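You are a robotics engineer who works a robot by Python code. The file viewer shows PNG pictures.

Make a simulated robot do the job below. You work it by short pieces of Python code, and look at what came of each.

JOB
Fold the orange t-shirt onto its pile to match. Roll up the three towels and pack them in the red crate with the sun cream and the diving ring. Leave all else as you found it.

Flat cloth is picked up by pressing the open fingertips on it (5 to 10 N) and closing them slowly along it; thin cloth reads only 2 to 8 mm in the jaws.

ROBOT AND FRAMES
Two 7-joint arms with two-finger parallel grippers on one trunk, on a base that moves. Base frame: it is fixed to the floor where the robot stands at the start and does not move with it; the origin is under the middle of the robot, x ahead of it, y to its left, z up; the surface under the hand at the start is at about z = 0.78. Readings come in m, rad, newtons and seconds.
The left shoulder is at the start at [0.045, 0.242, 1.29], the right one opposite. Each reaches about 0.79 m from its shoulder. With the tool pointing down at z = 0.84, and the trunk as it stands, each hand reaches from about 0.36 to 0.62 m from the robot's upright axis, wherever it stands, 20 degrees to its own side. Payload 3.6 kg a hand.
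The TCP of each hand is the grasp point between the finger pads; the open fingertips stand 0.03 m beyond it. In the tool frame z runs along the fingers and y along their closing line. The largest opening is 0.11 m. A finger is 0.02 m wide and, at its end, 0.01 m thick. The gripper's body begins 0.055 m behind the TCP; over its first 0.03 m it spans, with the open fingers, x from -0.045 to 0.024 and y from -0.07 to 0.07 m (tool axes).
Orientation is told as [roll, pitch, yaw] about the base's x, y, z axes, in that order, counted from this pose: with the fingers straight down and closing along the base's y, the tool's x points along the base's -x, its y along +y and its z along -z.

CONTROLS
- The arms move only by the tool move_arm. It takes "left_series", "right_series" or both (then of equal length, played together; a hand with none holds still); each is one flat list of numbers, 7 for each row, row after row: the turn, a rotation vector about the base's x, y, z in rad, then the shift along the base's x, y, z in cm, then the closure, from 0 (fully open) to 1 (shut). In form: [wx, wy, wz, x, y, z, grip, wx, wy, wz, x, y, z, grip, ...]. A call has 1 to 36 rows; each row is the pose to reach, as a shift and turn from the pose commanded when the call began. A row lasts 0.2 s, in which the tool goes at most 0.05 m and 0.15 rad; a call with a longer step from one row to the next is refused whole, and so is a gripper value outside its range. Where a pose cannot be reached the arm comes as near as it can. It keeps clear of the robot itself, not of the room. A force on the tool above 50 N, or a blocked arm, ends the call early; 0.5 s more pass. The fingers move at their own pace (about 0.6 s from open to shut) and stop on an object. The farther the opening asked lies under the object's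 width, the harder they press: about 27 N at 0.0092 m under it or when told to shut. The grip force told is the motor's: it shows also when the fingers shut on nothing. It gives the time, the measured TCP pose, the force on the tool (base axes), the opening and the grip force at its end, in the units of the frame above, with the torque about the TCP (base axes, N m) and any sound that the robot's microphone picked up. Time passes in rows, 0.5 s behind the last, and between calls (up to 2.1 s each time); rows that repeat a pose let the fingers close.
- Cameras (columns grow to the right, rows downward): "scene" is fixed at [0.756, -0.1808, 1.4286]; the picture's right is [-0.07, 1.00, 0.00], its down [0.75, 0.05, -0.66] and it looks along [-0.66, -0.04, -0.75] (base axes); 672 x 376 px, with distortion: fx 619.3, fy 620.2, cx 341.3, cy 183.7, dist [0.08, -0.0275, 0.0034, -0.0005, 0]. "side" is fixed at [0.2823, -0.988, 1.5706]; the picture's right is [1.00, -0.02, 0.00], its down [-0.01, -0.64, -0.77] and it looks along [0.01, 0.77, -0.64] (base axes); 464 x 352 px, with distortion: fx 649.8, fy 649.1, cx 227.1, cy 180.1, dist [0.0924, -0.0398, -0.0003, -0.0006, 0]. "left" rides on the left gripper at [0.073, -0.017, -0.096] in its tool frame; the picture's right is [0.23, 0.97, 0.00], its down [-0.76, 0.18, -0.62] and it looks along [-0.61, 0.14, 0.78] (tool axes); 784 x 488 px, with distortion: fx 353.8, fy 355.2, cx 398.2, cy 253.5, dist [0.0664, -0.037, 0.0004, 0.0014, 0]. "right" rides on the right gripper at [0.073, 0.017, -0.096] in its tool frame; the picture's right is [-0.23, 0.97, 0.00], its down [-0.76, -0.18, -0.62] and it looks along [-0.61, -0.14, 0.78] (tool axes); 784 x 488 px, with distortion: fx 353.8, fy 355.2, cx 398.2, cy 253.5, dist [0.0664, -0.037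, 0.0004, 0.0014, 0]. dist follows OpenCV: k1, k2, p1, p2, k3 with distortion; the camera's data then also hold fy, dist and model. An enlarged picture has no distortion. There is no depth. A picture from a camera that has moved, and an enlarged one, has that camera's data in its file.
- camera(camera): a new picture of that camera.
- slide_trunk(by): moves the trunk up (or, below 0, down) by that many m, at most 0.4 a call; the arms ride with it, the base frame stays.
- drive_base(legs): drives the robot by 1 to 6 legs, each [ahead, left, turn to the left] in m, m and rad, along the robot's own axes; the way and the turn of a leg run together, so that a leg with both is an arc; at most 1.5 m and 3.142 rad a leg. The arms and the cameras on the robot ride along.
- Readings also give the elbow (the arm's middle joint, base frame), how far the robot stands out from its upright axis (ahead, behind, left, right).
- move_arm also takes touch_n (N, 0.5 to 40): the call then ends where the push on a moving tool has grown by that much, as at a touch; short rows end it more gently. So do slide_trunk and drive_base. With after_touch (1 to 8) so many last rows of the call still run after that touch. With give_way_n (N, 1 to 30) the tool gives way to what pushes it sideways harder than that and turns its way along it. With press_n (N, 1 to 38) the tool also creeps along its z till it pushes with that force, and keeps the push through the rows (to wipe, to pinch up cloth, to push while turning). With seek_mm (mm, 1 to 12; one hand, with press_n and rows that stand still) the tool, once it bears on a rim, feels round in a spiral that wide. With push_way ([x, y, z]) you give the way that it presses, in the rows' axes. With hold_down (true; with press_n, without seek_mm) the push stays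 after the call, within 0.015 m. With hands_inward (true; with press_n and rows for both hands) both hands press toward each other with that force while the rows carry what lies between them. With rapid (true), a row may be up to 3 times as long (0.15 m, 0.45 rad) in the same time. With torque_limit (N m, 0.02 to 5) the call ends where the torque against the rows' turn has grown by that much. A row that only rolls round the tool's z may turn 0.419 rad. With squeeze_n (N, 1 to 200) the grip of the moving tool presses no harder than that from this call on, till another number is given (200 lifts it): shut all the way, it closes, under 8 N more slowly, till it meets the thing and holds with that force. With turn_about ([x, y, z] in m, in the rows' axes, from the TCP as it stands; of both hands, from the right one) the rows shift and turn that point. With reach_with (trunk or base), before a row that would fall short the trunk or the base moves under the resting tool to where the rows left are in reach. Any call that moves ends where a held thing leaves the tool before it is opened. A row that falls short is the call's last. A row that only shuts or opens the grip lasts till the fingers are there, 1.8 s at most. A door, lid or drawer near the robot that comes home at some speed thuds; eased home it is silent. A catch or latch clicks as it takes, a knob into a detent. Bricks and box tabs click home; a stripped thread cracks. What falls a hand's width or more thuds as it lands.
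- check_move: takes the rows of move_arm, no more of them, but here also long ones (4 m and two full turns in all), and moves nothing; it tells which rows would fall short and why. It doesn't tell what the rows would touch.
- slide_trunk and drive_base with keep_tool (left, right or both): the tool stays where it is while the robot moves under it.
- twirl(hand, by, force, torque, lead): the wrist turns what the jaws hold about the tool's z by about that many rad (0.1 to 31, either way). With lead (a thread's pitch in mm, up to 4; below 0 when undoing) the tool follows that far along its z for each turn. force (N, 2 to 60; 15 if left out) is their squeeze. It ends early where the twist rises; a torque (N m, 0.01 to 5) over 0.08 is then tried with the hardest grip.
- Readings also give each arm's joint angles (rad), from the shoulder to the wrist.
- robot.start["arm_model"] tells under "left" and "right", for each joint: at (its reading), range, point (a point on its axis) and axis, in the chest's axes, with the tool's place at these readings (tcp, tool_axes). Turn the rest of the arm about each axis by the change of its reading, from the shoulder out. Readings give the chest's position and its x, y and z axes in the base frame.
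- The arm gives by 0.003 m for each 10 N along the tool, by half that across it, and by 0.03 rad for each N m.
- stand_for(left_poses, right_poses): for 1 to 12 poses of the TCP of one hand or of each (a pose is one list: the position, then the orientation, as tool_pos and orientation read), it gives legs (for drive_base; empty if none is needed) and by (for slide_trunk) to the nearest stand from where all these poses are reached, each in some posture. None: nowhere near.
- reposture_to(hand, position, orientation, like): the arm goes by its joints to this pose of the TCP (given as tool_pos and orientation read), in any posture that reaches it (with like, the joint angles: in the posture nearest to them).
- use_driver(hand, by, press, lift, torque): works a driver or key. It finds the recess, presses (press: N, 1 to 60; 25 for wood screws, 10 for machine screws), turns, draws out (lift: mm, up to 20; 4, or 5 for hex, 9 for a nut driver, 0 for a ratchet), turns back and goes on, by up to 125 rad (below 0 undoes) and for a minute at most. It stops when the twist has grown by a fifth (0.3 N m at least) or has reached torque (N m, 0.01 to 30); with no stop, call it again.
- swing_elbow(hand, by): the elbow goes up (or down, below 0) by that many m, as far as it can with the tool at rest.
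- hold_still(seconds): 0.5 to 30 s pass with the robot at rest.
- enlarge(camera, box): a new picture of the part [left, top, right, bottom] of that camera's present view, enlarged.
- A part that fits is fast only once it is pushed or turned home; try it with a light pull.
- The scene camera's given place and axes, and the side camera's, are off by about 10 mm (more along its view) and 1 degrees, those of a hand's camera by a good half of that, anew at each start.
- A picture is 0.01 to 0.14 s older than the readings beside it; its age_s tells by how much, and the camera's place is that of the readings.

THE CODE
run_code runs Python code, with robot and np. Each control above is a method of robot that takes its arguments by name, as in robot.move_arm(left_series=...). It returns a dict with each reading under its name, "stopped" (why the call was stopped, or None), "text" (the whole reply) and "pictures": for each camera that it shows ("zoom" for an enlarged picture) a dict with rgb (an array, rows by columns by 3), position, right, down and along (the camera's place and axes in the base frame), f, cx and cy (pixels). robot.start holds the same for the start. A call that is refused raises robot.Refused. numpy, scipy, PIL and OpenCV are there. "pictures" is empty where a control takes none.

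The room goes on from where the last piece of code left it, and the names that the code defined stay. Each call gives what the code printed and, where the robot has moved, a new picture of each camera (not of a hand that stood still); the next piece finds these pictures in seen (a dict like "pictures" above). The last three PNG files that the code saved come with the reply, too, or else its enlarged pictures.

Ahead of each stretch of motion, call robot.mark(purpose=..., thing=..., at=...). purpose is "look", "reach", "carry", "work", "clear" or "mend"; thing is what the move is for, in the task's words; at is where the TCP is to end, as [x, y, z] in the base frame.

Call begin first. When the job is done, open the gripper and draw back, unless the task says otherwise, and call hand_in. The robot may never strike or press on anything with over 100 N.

Request:
begin()

```text
The code runs in /workdir/runs/start0.
time_s: 0.0
left_tool_pos: [0.3501, -0.0113, 1.0071]
left_orientation: [0.007, -0.004, -0.002]
left_contact_force: [0.0, 0.0, 0.0]
left_wrist_torque: [0.0, 0.0, 0.0]
left_opening: 0.1101
left_gripper_force: 0.1
left_joint angles: [1.428, 0.202, -1.663, 1.855, 1.901, -1.822, 2.241]
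left_elbow: [0.3489, 0.2761, 1.221]
right_tool_pos: [0.39, -0.4113, 0.9363]
right_orientation: [0.007, 0.0, -0.001]
right_contact_force: [0.0, 0.0, 0.0]
right_wrist_torque: [0.0, 0.0, 0.0]
right_opening: 0.1101
right_gripper_force: 0.1
right_joint angles: [0.49, -0.094, 0.675, 1.799, 1.491, 2.85, 1.073]
right_elbow: [0.193, -0.2299, 1.0141]
trunk travel left (down, up): [-0.405, 0.358]
robot x, y, heading: [-0.0029, 0.0038, 0.001]
stands out: [0.45, 0.3, 0.33, 0.48]
chest position: [0.0257, 0.0001, 1.2943]
chest axes: [[0.9975, 0.0, -0.0705], [0.0, 1.0, 0.0001], [0.0705, -0.0001, 0.9975]]
at 0 s; pictures: scene, right, left, side
```

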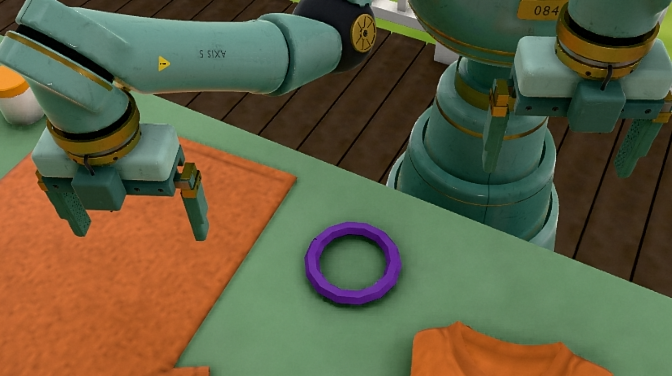

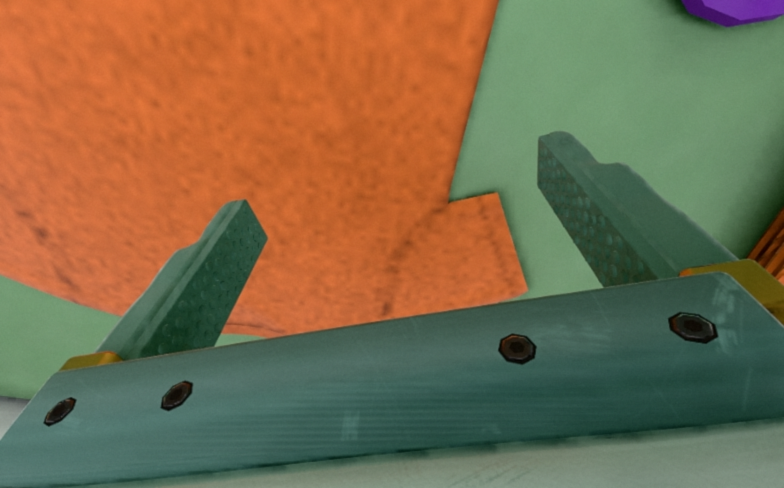

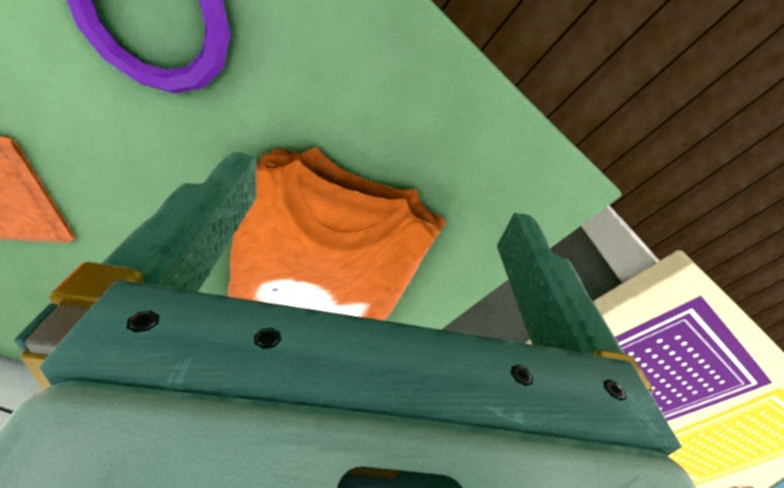

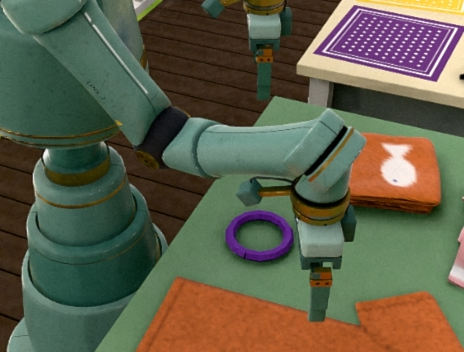

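```python
import numpy as np, cv2, json
from PIL import Image
st=robot.start
print(st.keys())
for k,v in st['pictures'].items():
    print(k,{a:(b if a!='rgb' else b.shape) for a,b in v.items()})
print(st['arm_model'])
print(st['text'])
print([m for m in dir(robot) if not m.startswith('_')])
for k in ['scene','side','left']:
    im=Image.fromarray(st['pictures'][k]['rgb']); im=im.resize((im.width*2,im.height*2),Image.LANCZOS); im.save(f's_{k}.png')
```

```text
dict_keys(['stopped', 'text', 'time_s', 'left_tool_pos', 'left_orientation', 'left_contact_force', 'left_wrist_torque', 'left_opening', 'left_gripper_force', 'left_joint angles', 'left_elbow', 'right_tool_pos', 'right_orientation', 'right_contact_force', 'right_wrist_torque', 'right_opening', 'right_gripper_force', 'right_joint angles', 'right_elbow', 'trunk travel left (down, up)', 'robot x, y, heading', 'stands out', 'chest position', 'chest axes', 'pictures', 'arm_model'])
scene {'position': array([ 0.756 , -0.1808,  1.4286]), 'right': array([-0.0657,  0.9978,  0.    ]), 'down': array([ 0.7508,  0.0494, -0.6587]), 'along': array([-0.6573, -0.0433, -0.7524]), 'f': 619.3, 'cx': 341.3, 'cy': 183.7, 'fy': 620.2, 'dist': array([ 0.08  , -0.0275,  0.0034, -0.0005,  0.    ]), 'model': 'radial', 'age_s': 0.026, 'rgb': (376, 672, 3)}
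right {'position': array([ 0.3176, -0.3948,  1.0315]), 'right': array([0.2287, 0.9735, 0.0079]), 'down': array([ 0.762 , -0.184 ,  0.6209]), 'along': array([ 0.606 , -0.136 , -0.7838]), 'f': 353.8, 'cx': 398.2, 'cy': 253.5, 'fy': 355.2, 'dist': array([ 0.0664, -0.037 ,  0.0004,  0.0014,  0.    ]), 'model': 'radial', 'age_s': 0.02, 'rgb': (488, 784, 3)}
left {'position': array([ 0.2776, -0.0284,  1.1029]), 'right': array([-0.226 ,  0.9742,  0.0062]), 'down': array([0.7598, 0.1723, 0.6269]), 'along': array([ 0.6096,  0.1464, -0.7791]), 'f': 353.8, 'cx': 398.2, 'cy': 253.5, 'fy': 355.2, 'dist': array([ 0.0664, -0.037 ,  0.0004,  0.0014,  0.    ]), 'model': 'radial', 'age_s': 0.051, 'rgb': (488, 784, 3)}
side {'position': array([ 0.2823, -0.988 ,  1.5706]), 'right': array([ 0.9998, -0.0196,  0.    ]), 'down': array([-0.0125, -0.6408, -0.7676]), 'along': array([ 0.015 ,  0.7675, -0.6409]), 'f': 649.8, 'cx': 227.1, 'cy': 180.1, 'fy': 649.1, 'dist': array([ 0.0924, -0.0398, -0.0003, -0.0006,  0.    ]), 'model': 'radial', 'age_s': 0.028, 'rgb': (352, 464, 3)}
{'left': {'at': [1.42716, 0.20263, -1.66365, 1.85476, 1.90066, -1.82282, 2.2417], 'range': [[-1.15192, 2.96706], [-0.40143, 2.56563], [-2.56563, 2.56563], [0.03491, 2.51327], [-2.86234, 2.86234], [-2.86234, 2.86234], [-3.00197, 3.00197]], 'point': [[0.0196, 0.1738, -0.0028], [0.0196, 0.2418, -0.0028], [0.1104, 0.2607, -0.0159], [0.3275, 0.2762, -0.0499], [0.3475, 0.1824, -0.0618], [0.3291, -0.012, -0.0768], [0.3332, -0.0117, -0.1316]], 'axis': [[0.0, -1.0, 0.0001], [0.1427, 0.0001, 0.9898], [-0.9695, -0.2012, 0.1398], [-0.1606, 0.0908, -0.9828], [0.094, 0.9926, 0.0764], [-0.7129, 0.5366, 0.4514], [-0.0746, -0.006, 0.9972]], 'slides': [False, False, False, False, False, False, False], 'tcp': [0.3433, -0.0109, -0.2663], 'tool_axes':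 [[-0.9972, 0.0019, -0.0746], [0.0014, 1.0, 0.0061], [0.0746, 0.006, -0.9972]]}, 'right': {'at': [0.48956, -0.09477, 0.67597, 1.80013, 1.48981, 2.8503, 1.07338], 'range': [[-1.15192, 2.96706], [-0.40143, 2.56563], [-2.56563, 2.56563], [0.03491, 2.51327], [-2.86234, 2.86234], [-2.86234, 2.86234], [-3.00197, 3.00197]], 'point': [[0.0196, -0.1736, -0.0027], [0.0196, -0.2416, -0.0027], [0.0635, -0.2327, -0.085], [0.1867, -0.2303, -0.2676], [0.2592, -0.2896, -0.2438], [0.3749, -0.4126, -0.1446], [0.3788, -0.4122, -0.1995]], 'axis': [[0.0, -1.0, 0.0001], [-0.8823, 0.0, -0.4706], [0.4685, 0.0945, -0.8784], [-0.5173, -0.7767, -0.3595], [0.591, -0.6279, 0.5064], [0.7936, -0.4113, -0.4484], [0.0704, 0.0072, -0.9975]], 'slides': [False, False, False, False, False, False, False], 'tcp': [0.3883, -0.4112, -0.3341], 'tool_axes': [[-0.9975, 0.0022, -0.0704], [0.0017, 1.0, 0.0073], [0.0704, 0.0072, -0.9975]]}}
time_s: 0.0
left_tool_pos: [0.3501, -0.0113, 1.0071]
left_orientation: [0.007, -0.004, -0.002]
left_contact_force: [0.0, 0.0, 0.0]
left_wrist_torque: [0.0, 0.0, 0.0]
left_opening: 0.1101
left_gripper_force: 0.1
left_joint angles: [1.428, 0.202, -1.663, 1.855, 1.901, -1.822, 2.241]
left_elbow: [0.3489, 0.2761, 1.221]
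right_tool_pos: [0.39, -0.4113, 0.9363]
right_orientation: [0.007, 0.0, -0.001]
right_contact_force: [0.0, 0.0, 0.0]
right_wrist_torque: [0.0, 0.0, 0.0]
right_opening: 0.1101
right_gripper_force: 0.1
right_joint angles: [0.49, -0.094, 0.675, 1.799, 1.491, 2.85, 1.073]
right_elbow: [0.193, -0.2299, 1.0141]
trunk travel left (down, up): [-0.405, 0.358]
robot x, y, heading: [-0.0029, 0.0038, 0.001]
stands out: [0.45, 0.3, 0.33, 0.48]
chest position: [0.0257, 0.0001, 1.2943]
chest axes: [[0.9975, 0.0, -0.0705], [0.0, 1.0, 0.0001], [0.0705, -0.0001, 0.9975]]
['Refused', 'start']
at 0 s; pictures: s_scene.png, s_side.png, s_left.png
```

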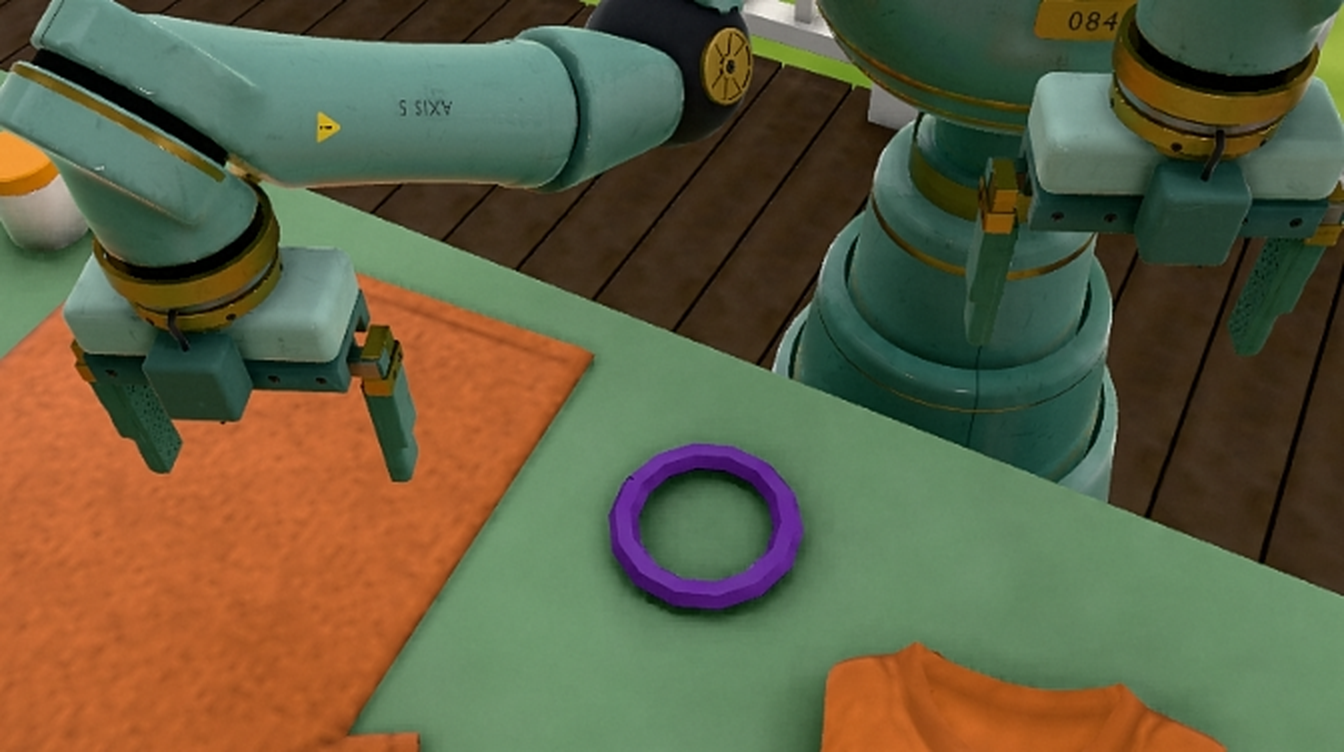

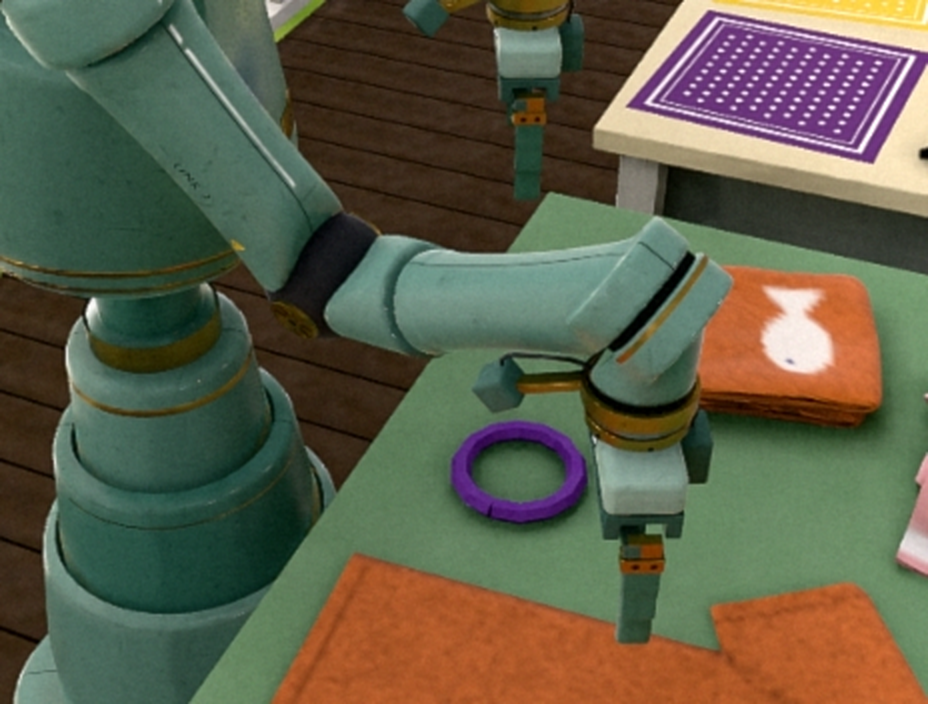

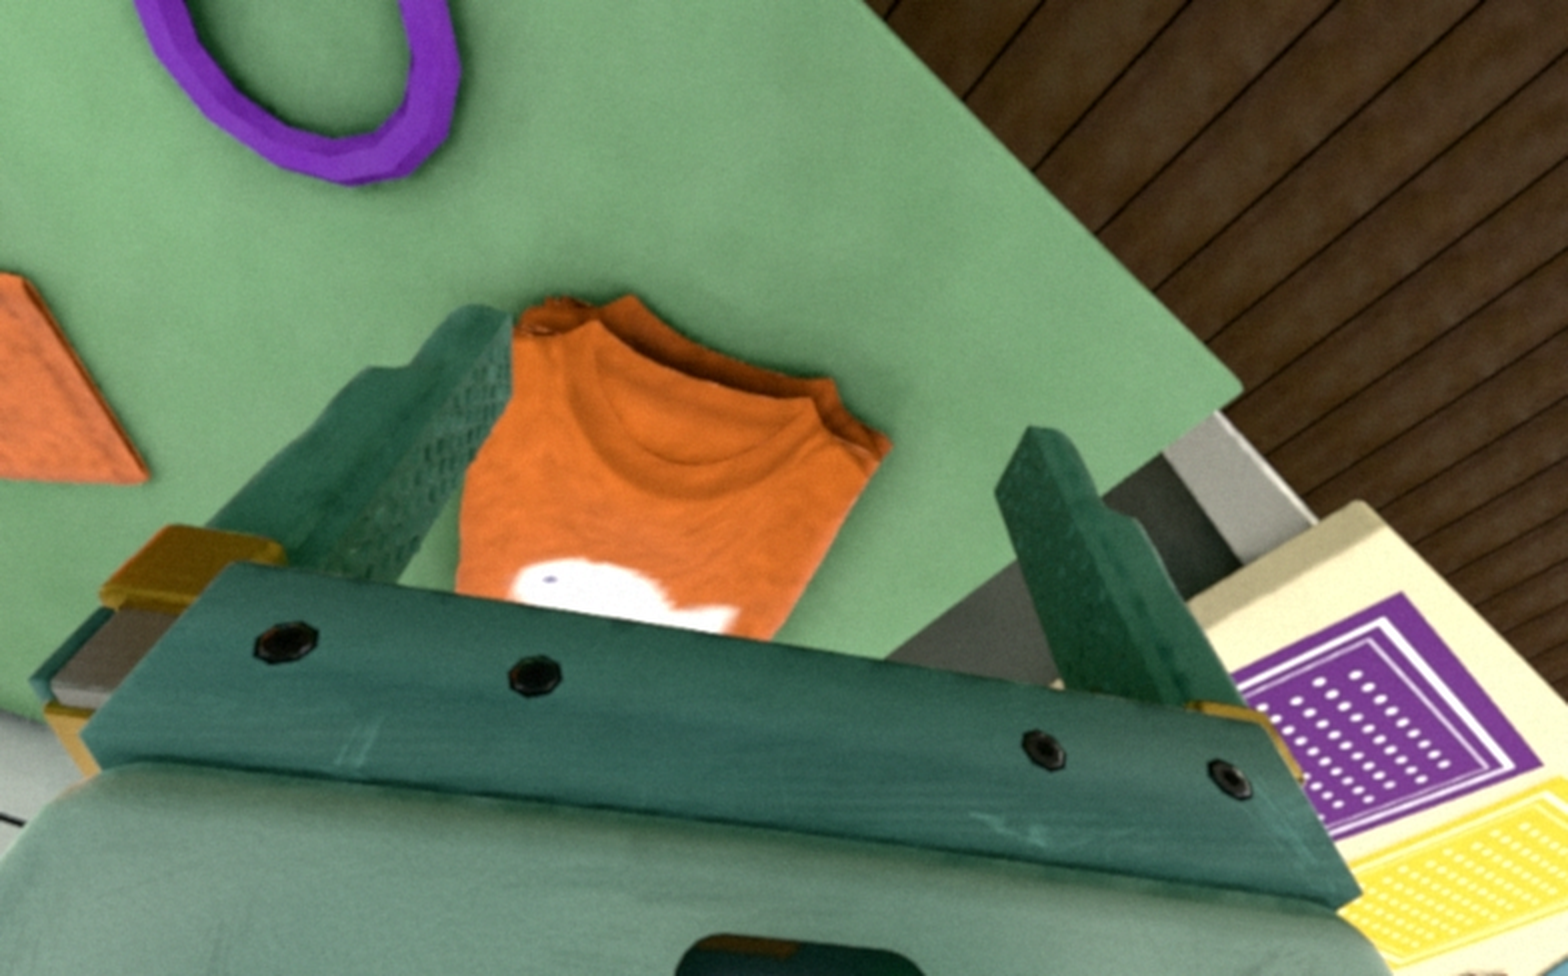

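```python
from scipy.spatial.transform import Rotation as Rot
def Kd(p):
    K=np.array([[p['f'],0,p['cx']],[0,p.get('fy',p['f']),p['cy']],[0,0,1.]])
    d=np.array(p.get('dist',np.zeros(5)),float)
    R=np.array([p['right'],p['down'],p['along']],float)
    return K,d,R,np.array(p['position'],float)
def ray(p,u,v):
    K,d,R,c=Kd(p)
    n=cv2.undistortPoints(np.array([[[u,v]]],float),K,d)[0,0]
    r=R.T@np.array([n[0],n[1],1.]); return c,r/np.linalg.norm(r)
def onz(p,u,v,z=0.78):
    c,r=ray(p,u,v); return c+r*(z-c[2])/r[2]
def proj(p,P):
    K,d,R,c=Kd(p); P=np.asarray(P,float)
    q=(P.reshape(-1,3)-c)@R.T
    x=q[:,0]/q[:,2]; y=q[:,1]/q[:,2]; r2=x*x+y*y
    k=1+d[0]*r2+d[1]*r2**2+d[4]*r2**3
    xd=x*k+2*d[2]*x*y+d[3]*(r2+2*x*x); yd=y*k+d[2]*(r2+2*y*y)+2*d[3]*x*y
    uv=np.stack([K[0,0]*xd+K[0,2],K[1,1]*yd+K[1,2]],1)
    uv[(q[:,2]<=0.01)|(r2>2.2)]=-1e4
    return uv.reshape(P.shape[:-1]+(2,))
def tri(obs):
    A=np.zeros((3,3));b=np.zeros(3);rs=[]
    for p,u,v in obs:
        c,r=ray(p,u,v);M=np.eye(3)-np.outer(r,r);A+=M;b+=M@c;rs.append((c,M))
    X=np.linalg.solve(A,b); return X,[round(float(np.linalg.norm(M@(X-c))),4) for c,M in rs]
def top(p,x0,x1,y0,y1,z=0.78,s=800,grid=0.1,name=None):
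    # x up, y to the left
    H=int((x1-x0)*s);W=int((y1-y0)*s)
    xs=x1-np.arange(H)/s; ys=y1-np.arange(W)/s
    X,Y=np.meshgrid(xs,ys,indexing='ij')
    uv=proj(p,np.stack([X,Y,np.full_like(X,z)],-1)).astype(np.float32)
    im=cv2.remap(p['rgb'],uv[...,0],uv[...,1],cv2.INTER_CUBIC)
    if grid:
        o=im.copy()
        for x in np.arange(np.ceil(x0/grid)*grid,x1,grid):
            r=int(round((x1-x)*s)); cv2.line(o,(0,r),(W,r),(255,255,255),1); cv2.putText(im,f'{x:.2f}',(2,r-2),0,0.4,(255,255,0),1);cv2.putText(o,f'{x:.2f}',(2,r-2),0,0.4,(255,255,0),1)
        for y in np.arange(np.ceil(y0/grid)*grid,y1,grid):
            c=int(round((y1-y)*s)); cv2.line(o,(c,0),(c,H),(255,255,255),1); cv2.putText(im,f'{y:.2f}',(c+2,12),0,0.4,(255,255,0),1);cv2.putText(o,f'{y:.2f}',(c+2,12),0,0.4,(255,255,0),1)
        im=cv2.addWeighted(im,0.7,o,0.3,0)
    if name: Image.fromarray(im).save(name)
    return im
P0=st['pictures']
a=top(P0['scene'],-0.1,1.0,-0.9,0.7,s=600);b=top(P0['side'],-0.1,1.0,-0.9,0.7,s=600)
Image.fromarray(np.vstack([a,b])).save('t1.png')
a=top(P0['left'],-0.1,1.3,-0.9,1.2,s=450);b=top(P0['right'],-0.1,1.3,-0.9,1.2,s=450)
Image.fromarray(np.vstack([a,b])).save('t2.png')
print(tri([(P0['scene'],296,177),(P0['side'],179,277)]))
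print(tri([(P0['right'],498,192),(P0['side'],357,302),(P0['scene'],209,367),(P0['left'],11,138)]))
print(tri([(P0['left'],621,194),(P0['side'],275,96)]))
print(tri([(P0['left'],701,296),(P0['side'],314,53)]))
```

```text
(array([ 0.21087888, -0.28543585,  0.79706085]), [0.0129, 0.0129])
(array([ 0.47735038, -0.34388324,  0.78351204]), [0.0085, 0.0165, 0.0103, 0.0047])
(array([0.40755742, 0.23304263, 0.7876618 ]), [0.0056, 0.0056])
(array([0.52036582, 0.43273793, 0.77870118]), [0.007, 0.007])
at 0 s; pictures: t1.png, t2.png
```

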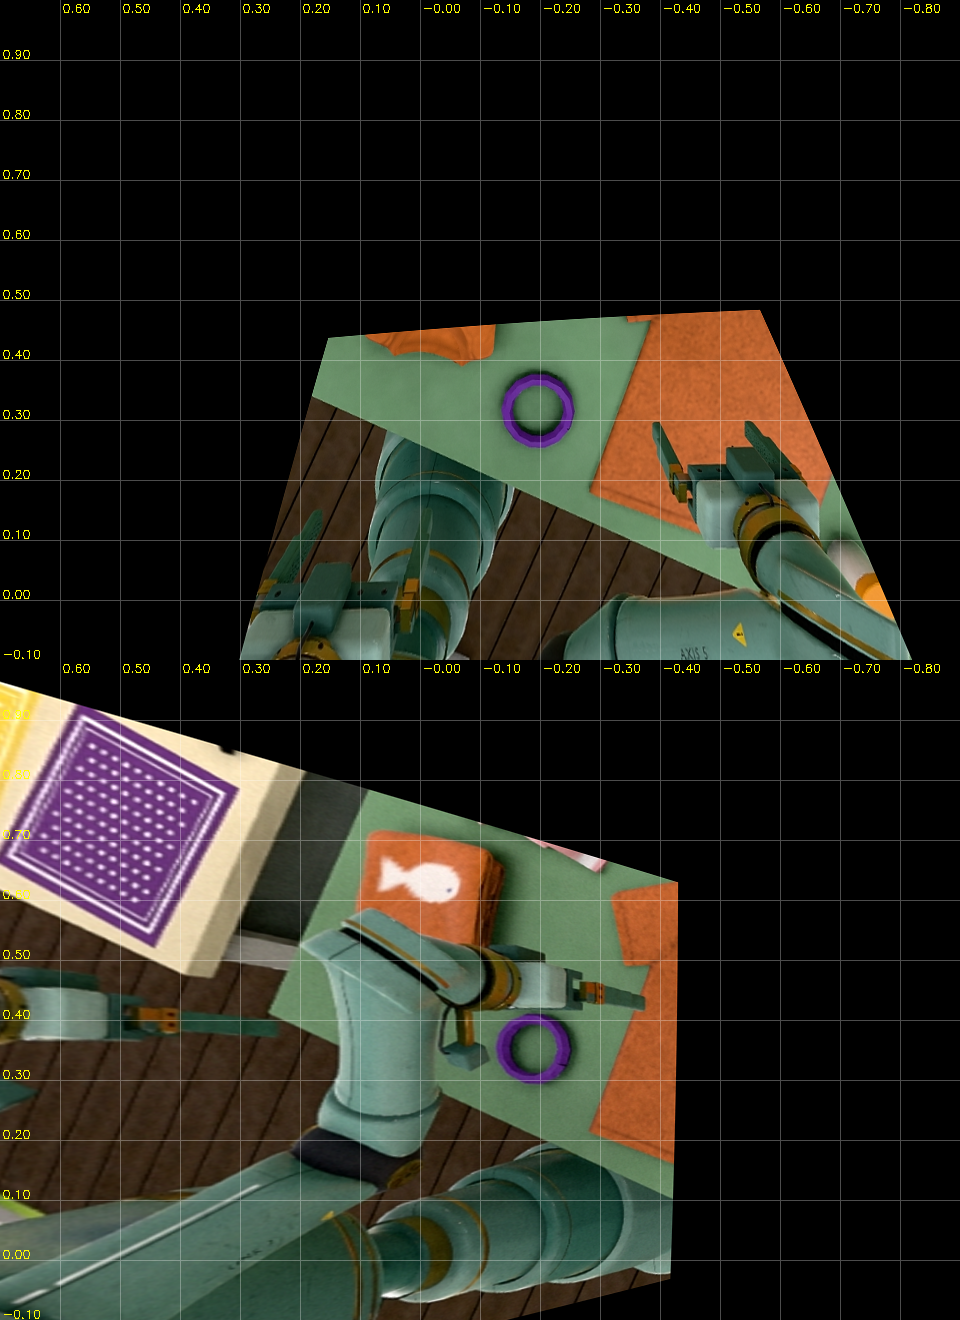

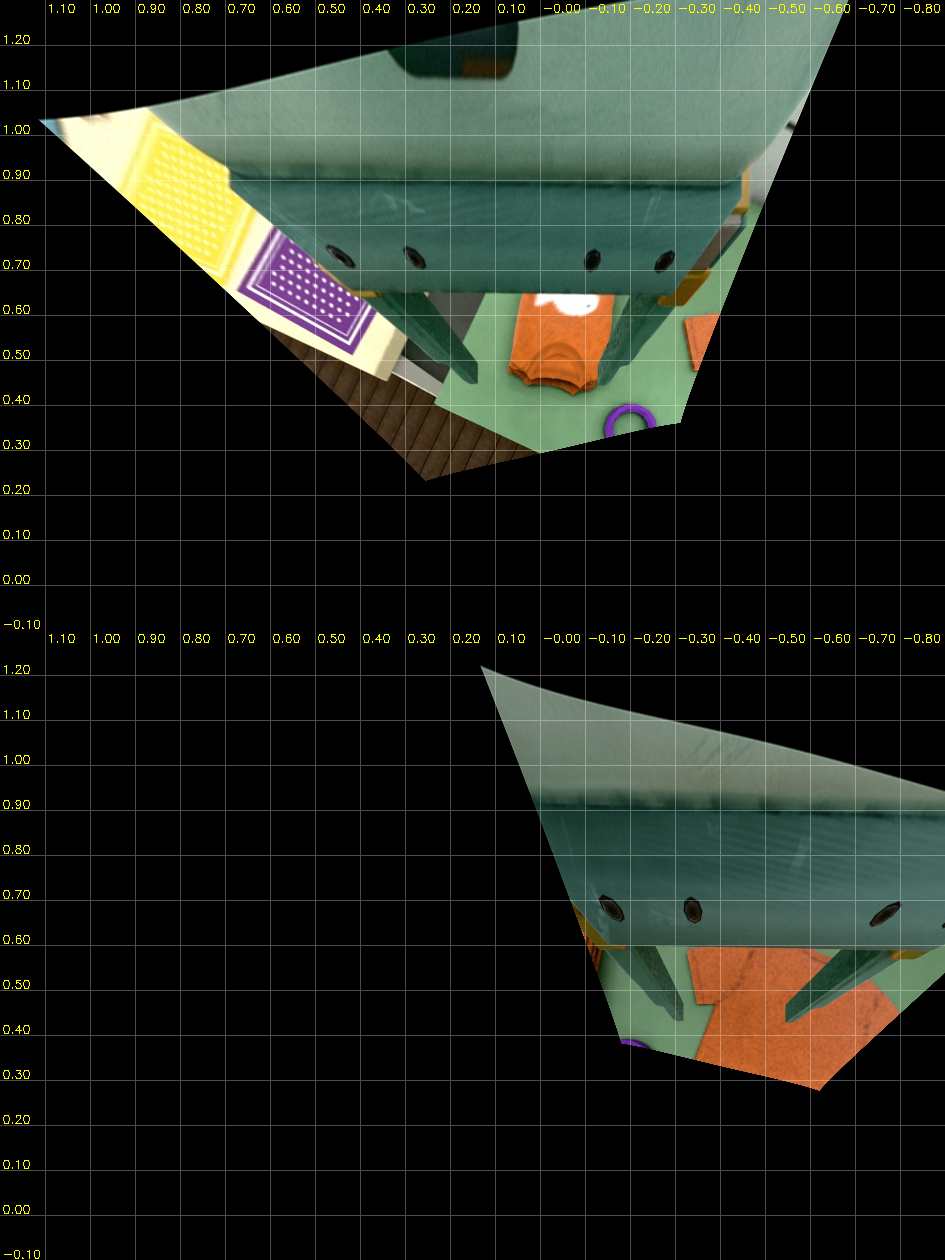

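```python
R0=np.diag([-1.,1,-1])
def ori2R(o): return Rot.from_euler('xyz',o).as_matrix()@R0
def R2ori(R): return Rot.from_matrix(R@R0.T).as_euler('xyz')
S={'last':st,'grip':{'left':0.,'right':0.}}
def upd(r):
    if 'left_tool_pos' in r: S['last']=r
    return r
def cur(h):
    r=S['last']; return np.array(r[h+'_tool_pos'],float), ori2R(r[h+'_orientation'])
def brief(r):
    print('t',r.get('time_s'),'stopped:',r.get('stopped'))
    for h in ['left','right']:
        print(' ',h,r[h+'_tool_pos'],r[h+'_orientation'],'F',r[h+'_contact_force'],'open',r[h+'_opening'],'g',r[h+'_gripper_force'],'elb',r[h+'_elbow'])
    print('  base',r['robot x, y, heading'],'chest',r['chest position'],r['chest axes'][0],'trunk',r['trunk travel left (down, up)'])
    known=('time_s','left_','right_','trunk travel','robot x','stands out','chest')
    for l in r['text'].split('\n'):
        if not l.startswith(known): print('  >',l)
def rows_from(h,poses):
    p0,Rc=cur(h);out=[]
    for p,R,g in poses:
        out+=list(Rot.from_matrix(R@Rc.T).as_rotvec())+list((np.array(p)-p0)*100)+[float(np.clip(g,0,1))]
    return [float(x) for x in out]
def slerp(Ra,Rb,t): return Rot.from_rotvec(Rot.from_matrix(Rb@Ra.T).as_rotvec()*t).as_matrix()@Ra
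def line(h,p,o,g=None,n=None,v=0.04,w=0.12):
    p0,Rc=cur(h);R=ori2R(o) if np.ndim(o)==1 else o
    g0=S['grip'][h]; g=g0 if g is None else g
    if n is None: n=nrows(h,p,o,v,w)
    return [(p0+(np.array(p)-p0)*t,slerp(Rc,R,t),g0+(g-g0)*t) for t in np.arange(1,n+1)/n]
def nrows(h,p,o,v=0.04,w=0.12):
    p0,Rc=cur(h);R=ori2R(o) if np.ndim(o)==1 else o
    return int(max(1,np.ceil(np.linalg.norm(np.array(p)-p0)/v),np.ceil(Rot.from_matrix(R@Rc.T).magnitude()/w)))
def check(left=None,right=None):
    kw={}
    if left: kw['left_series']=rows_from('left',left)
    if right: kw['right_series']=rows_from('right',right)
    r=robot.check_move(**kw); print(r['text']); return r
def play(left=None,right=None,quiet=False,**kw):
    if left: kw['left_series']=rows_from('left',left)
    if right: kw['right_series']=rows_from('right',right)
    r=robot.move_arm(**kw); upd(r)
    if left: S['grip']['left']=left[-1][2]
    if right: S['grip']['right']=right[-1][2]
    if not quiet: brief(r)
    return r
for zl in [1.25,1.35]:
    check(left=line('left',[0.40,0.12,zl],[0,-0.25,0.2],n=12),right=line('right',[0.27,-0.42,zl],[0,-0.2,-0.6],n=12))
```

```text
every row is in reach
every row is in reach
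at 0 s; pictures: scene, side
```

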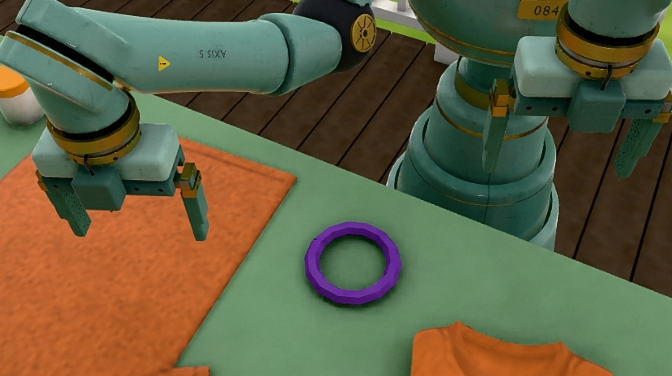

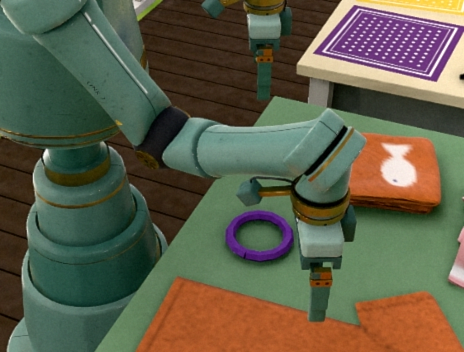

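```python
robot.mark(purpose="look",thing="the orange t-shirt, the towels and the red crate",at=[0.24,-0.45,1.32])
r=play(left=line('left',[0.38,0.12,1.32],[0,-0.2,0.15],n=12),right=line('right',[0.22,-0.47,1.32],[0,-0.1,-0.5],n=12))
```

```text
t 3.6 stopped: None
  left [0.3803, 0.12, 1.3202] [-0.003, -0.201, 0.147] F [0.0, 0.0, -0.4] open 0.1101 g 0.1 elb [0.277, 0.39, 1.44]
  right [0.2202, -0.4701, 1.3181] [0.004, -0.099, -0.503] F [0.0, 0.1, 0.0] open 0.1101 g 0.1 elb [0.3371, -0.2261, 1.4028]
  base [-0.0029, 0.0038, 0.001] chest [0.0258, 0.0001, 1.2943] [0.9975, 0.0, -0.0706] trunk [-0.405, 0.358]
  > left joints allow a turn about the tool's z of: [5.585, -1.396]
  > right joints allow a turn about the tool's z of: [2.793, -4.887]
at 4 s; pictures: scene, right, left, side
```

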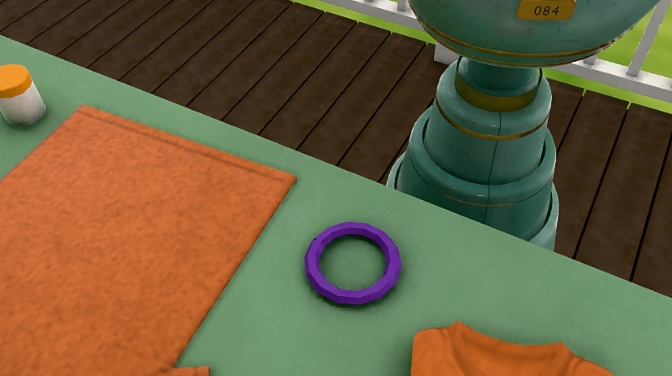

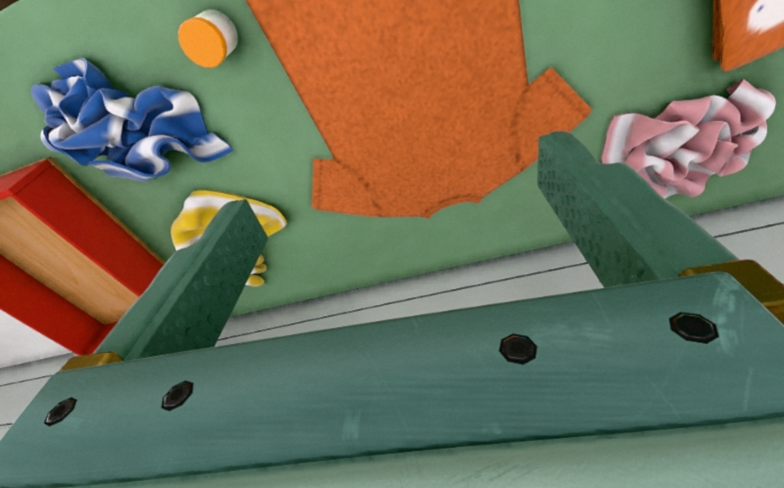

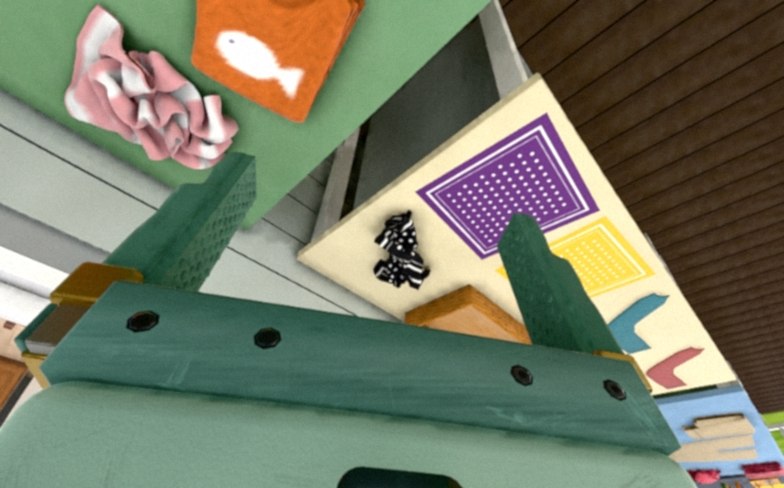

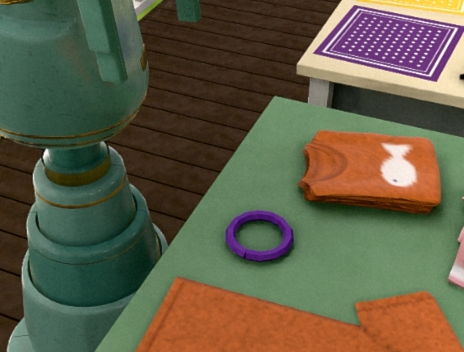

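```python
P1=dict(seen)
top(P1['right'],-0.4,1.05,-1.5,0.3,s=650,name='t1.png')
top(P1['left'],0.2,1.3,-0.6,0.8,s=750,name='t2.png')
a=top(P1['scene'],-0.05,0.8,-0.9,0.4,s=800);b=top(P1['side'],-0.05,0.8,-0.9,0.4,s=800)
Image.fromarray(np.vstack([a,b])).save('t3.png')
```

```text
at 4 s; pictures: t1.png, t2.png, t3.png
```

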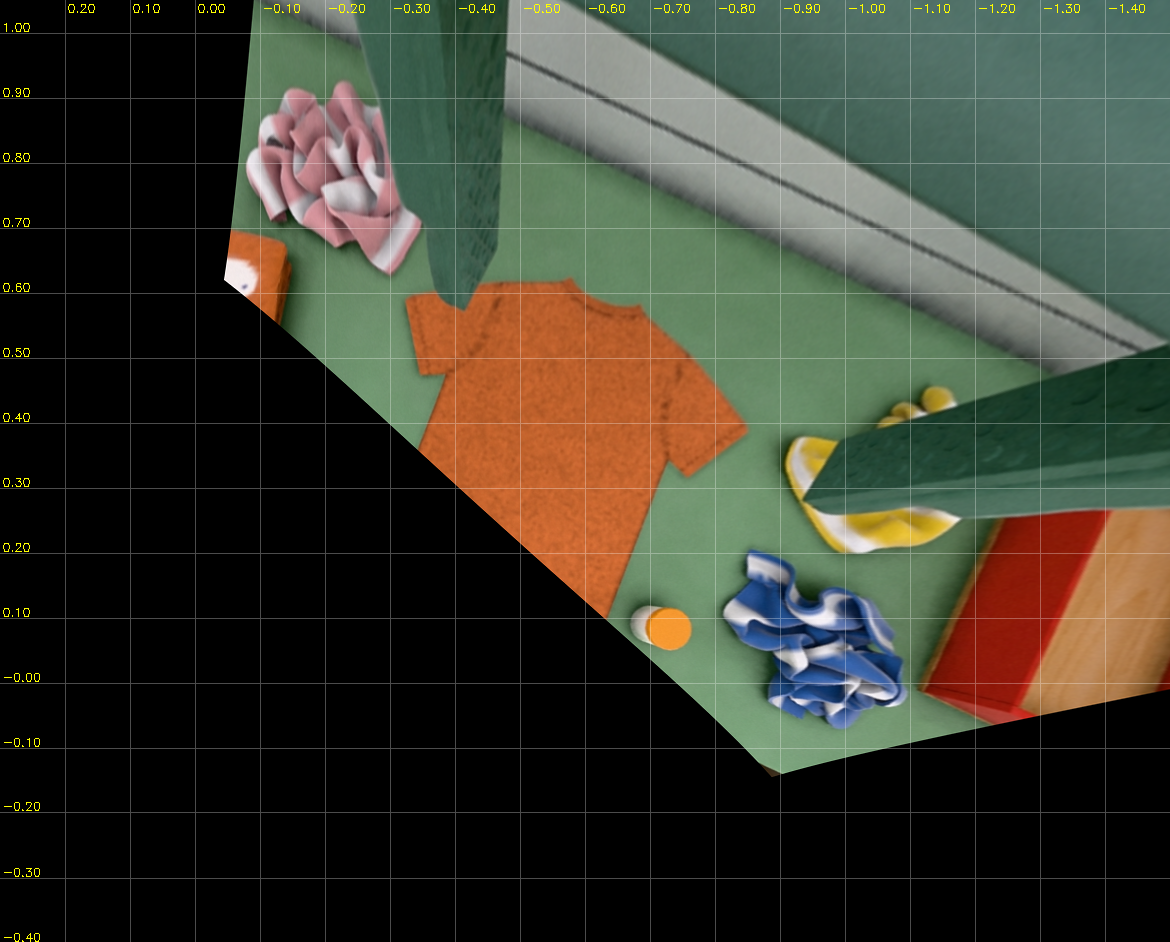

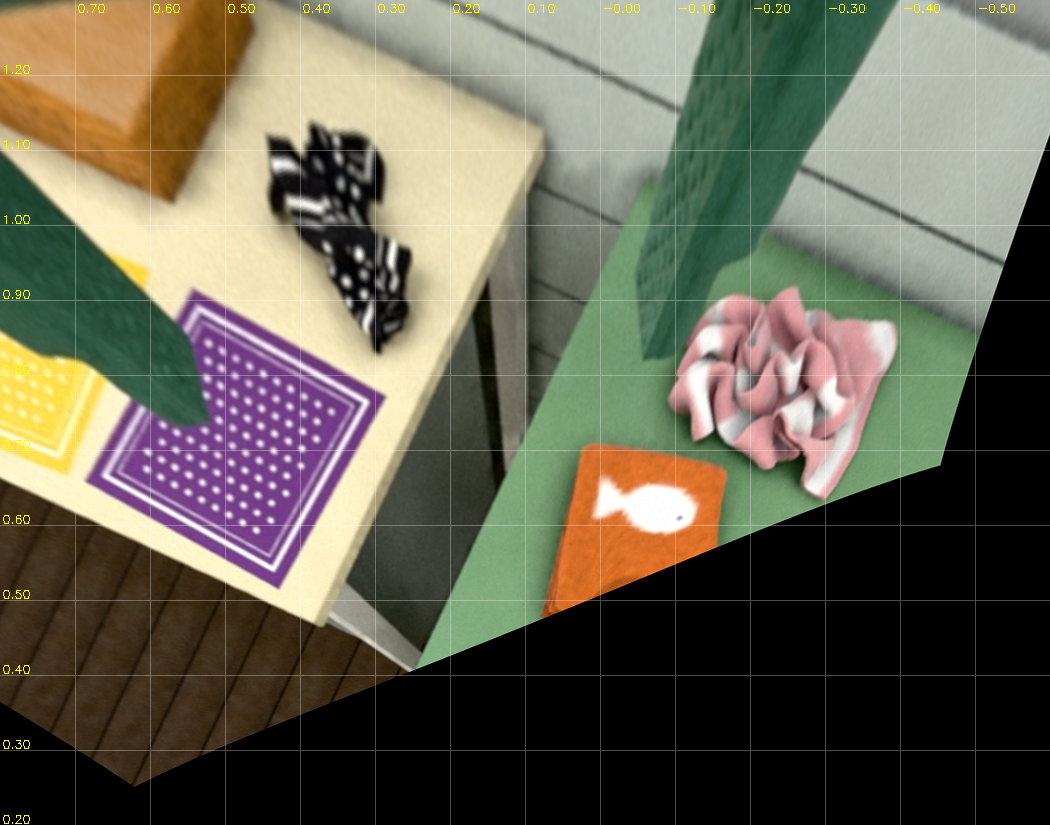

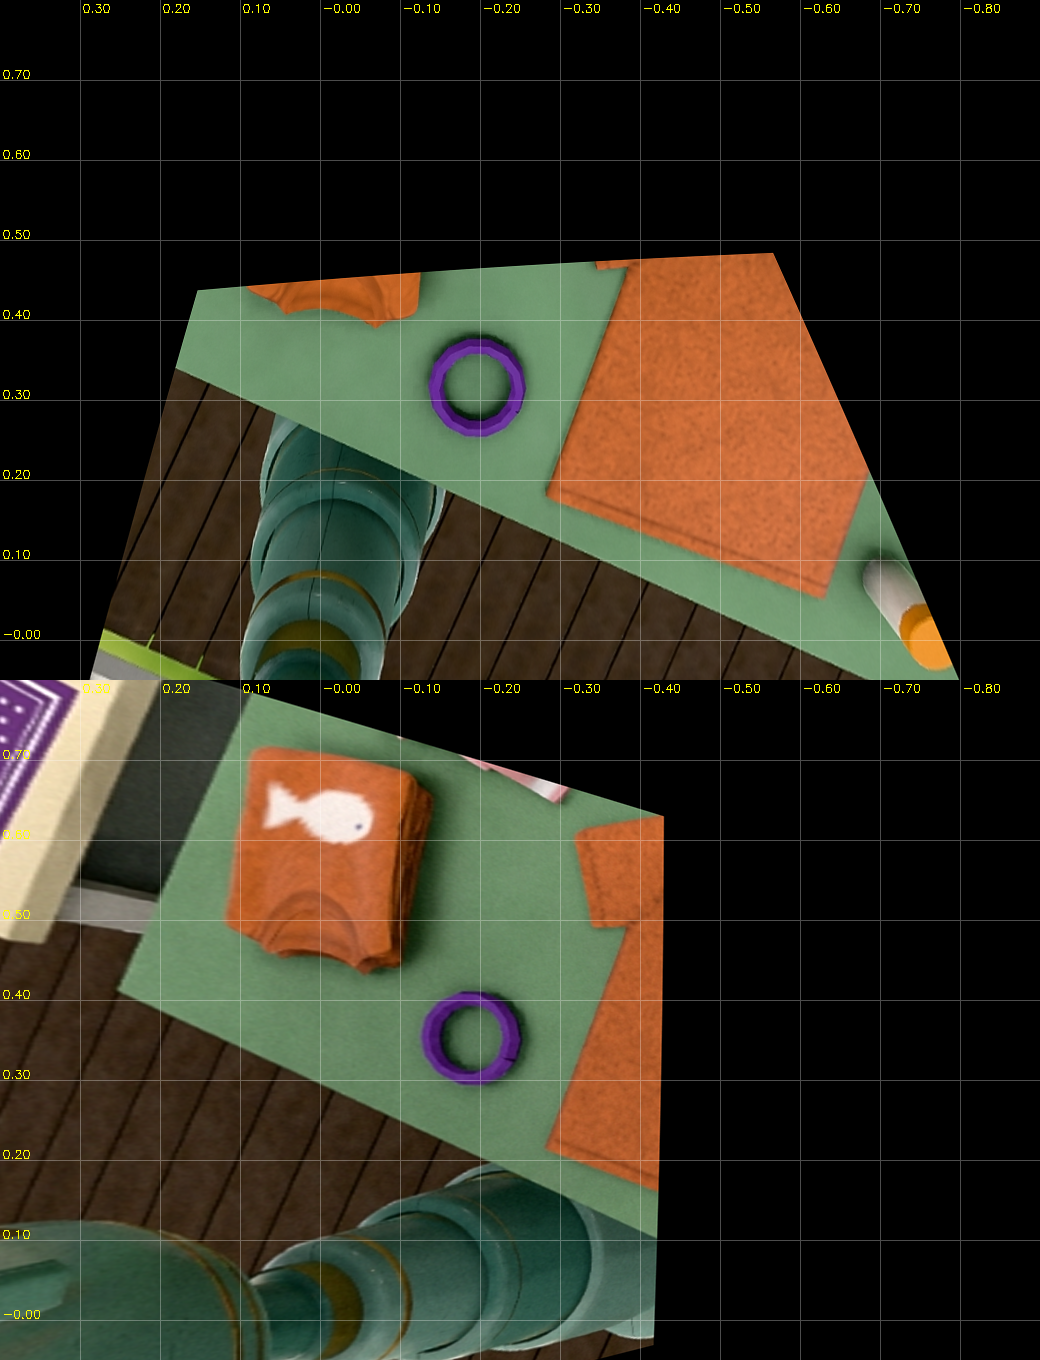

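```python
Z={}
Z['side_pile']=robot.enlarge(camera='side',box=[290,115,455,230])['pictures']['zoom']
Z['scene_pile']=robot.enlarge(camera='scene',box=[400,290,630,376])['pictures']['zoom']
Z['left_pile']=robot.enlarge(camera='left',box=[40,0,400,190])['pictures']['zoom']
for k,v in Z.items(): print(k,{a:(b if a!='rgb' else b.shape) for a,b in v.items()})
```

```text
side_pile {'position': array([ 0.2823, -0.988 ,  1.5706]), 'right': array([ 0.9998, -0.0196,  0.    ]), 'down': array([-0.0125, -0.6408, -0.7676]), 'along': array([ 0.015 ,  0.7675, -0.6409]), 'f': 1851.0, 'cx': -179.0, 'cy': 198.7, 'age_s': 0.048, 'rgb': (354, 464, 3)}
scene_pile {'position': array([ 0.756 , -0.1808,  1.4286]), 'right': array([-0.0657,  0.9978,  0.    ]), 'down': array([ 0.7508,  0.0494, -0.6587]), 'along': array([-0.6573, -0.0433, -0.7524]), 'f': 1845.8, 'cx': -173.5, 'cy': -191.8, 'age_s': 0.046, 'rgb': (378, 672, 3)}
left_pile {'position': array([0.2941, 0.0905, 1.3999]), 'right': array([-0.3628,  0.9307, -0.0472]), 'down': array([0.5892, 0.2683, 0.7622]), 'along': array([ 0.722 ,  0.2486, -0.6457]), 'f': 778.9, 'cx': 780.0, 'cy': 560.2, 'age_s': 0.038, 'rgb': (488, 784, 3)}
at 4 s; pictures: 007_zoom.png, 008_zoom.png, 009_zoom.png
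```

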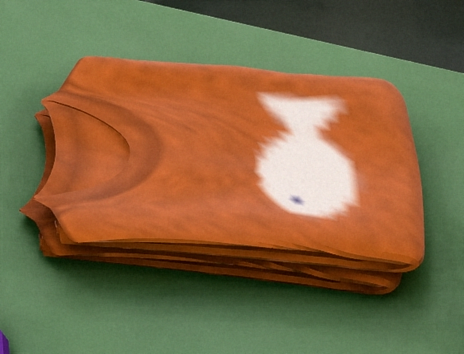

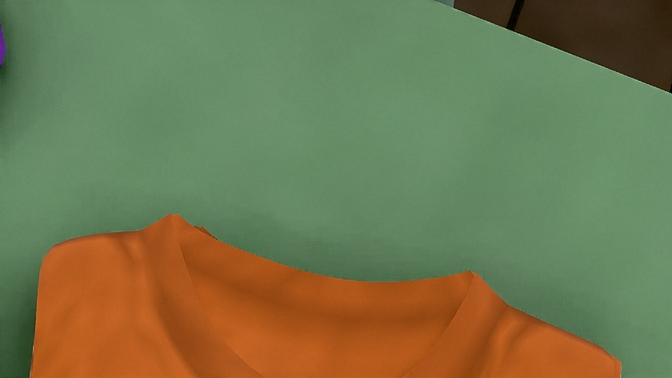

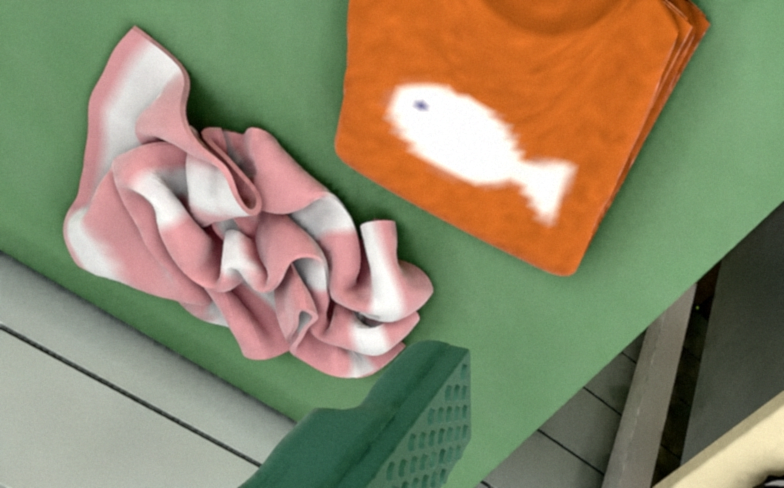

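```python
Z['r_shirt']=robot.enlarge(camera='right',box=[230,0,620,240])['pictures']['zoom']
Z['r_tow']=robot.enlarge(camera='right',box=[0,0,320,370])['pictures']['zoom']
Z['sc_jar']=robot.enlarge(camera='scene',box=[0,40,140,150])['pictures']['zoom']
```

```text
at 4 s; pictures: 010_zoom.png, 011_zoom.png, 012_zoom.png
```

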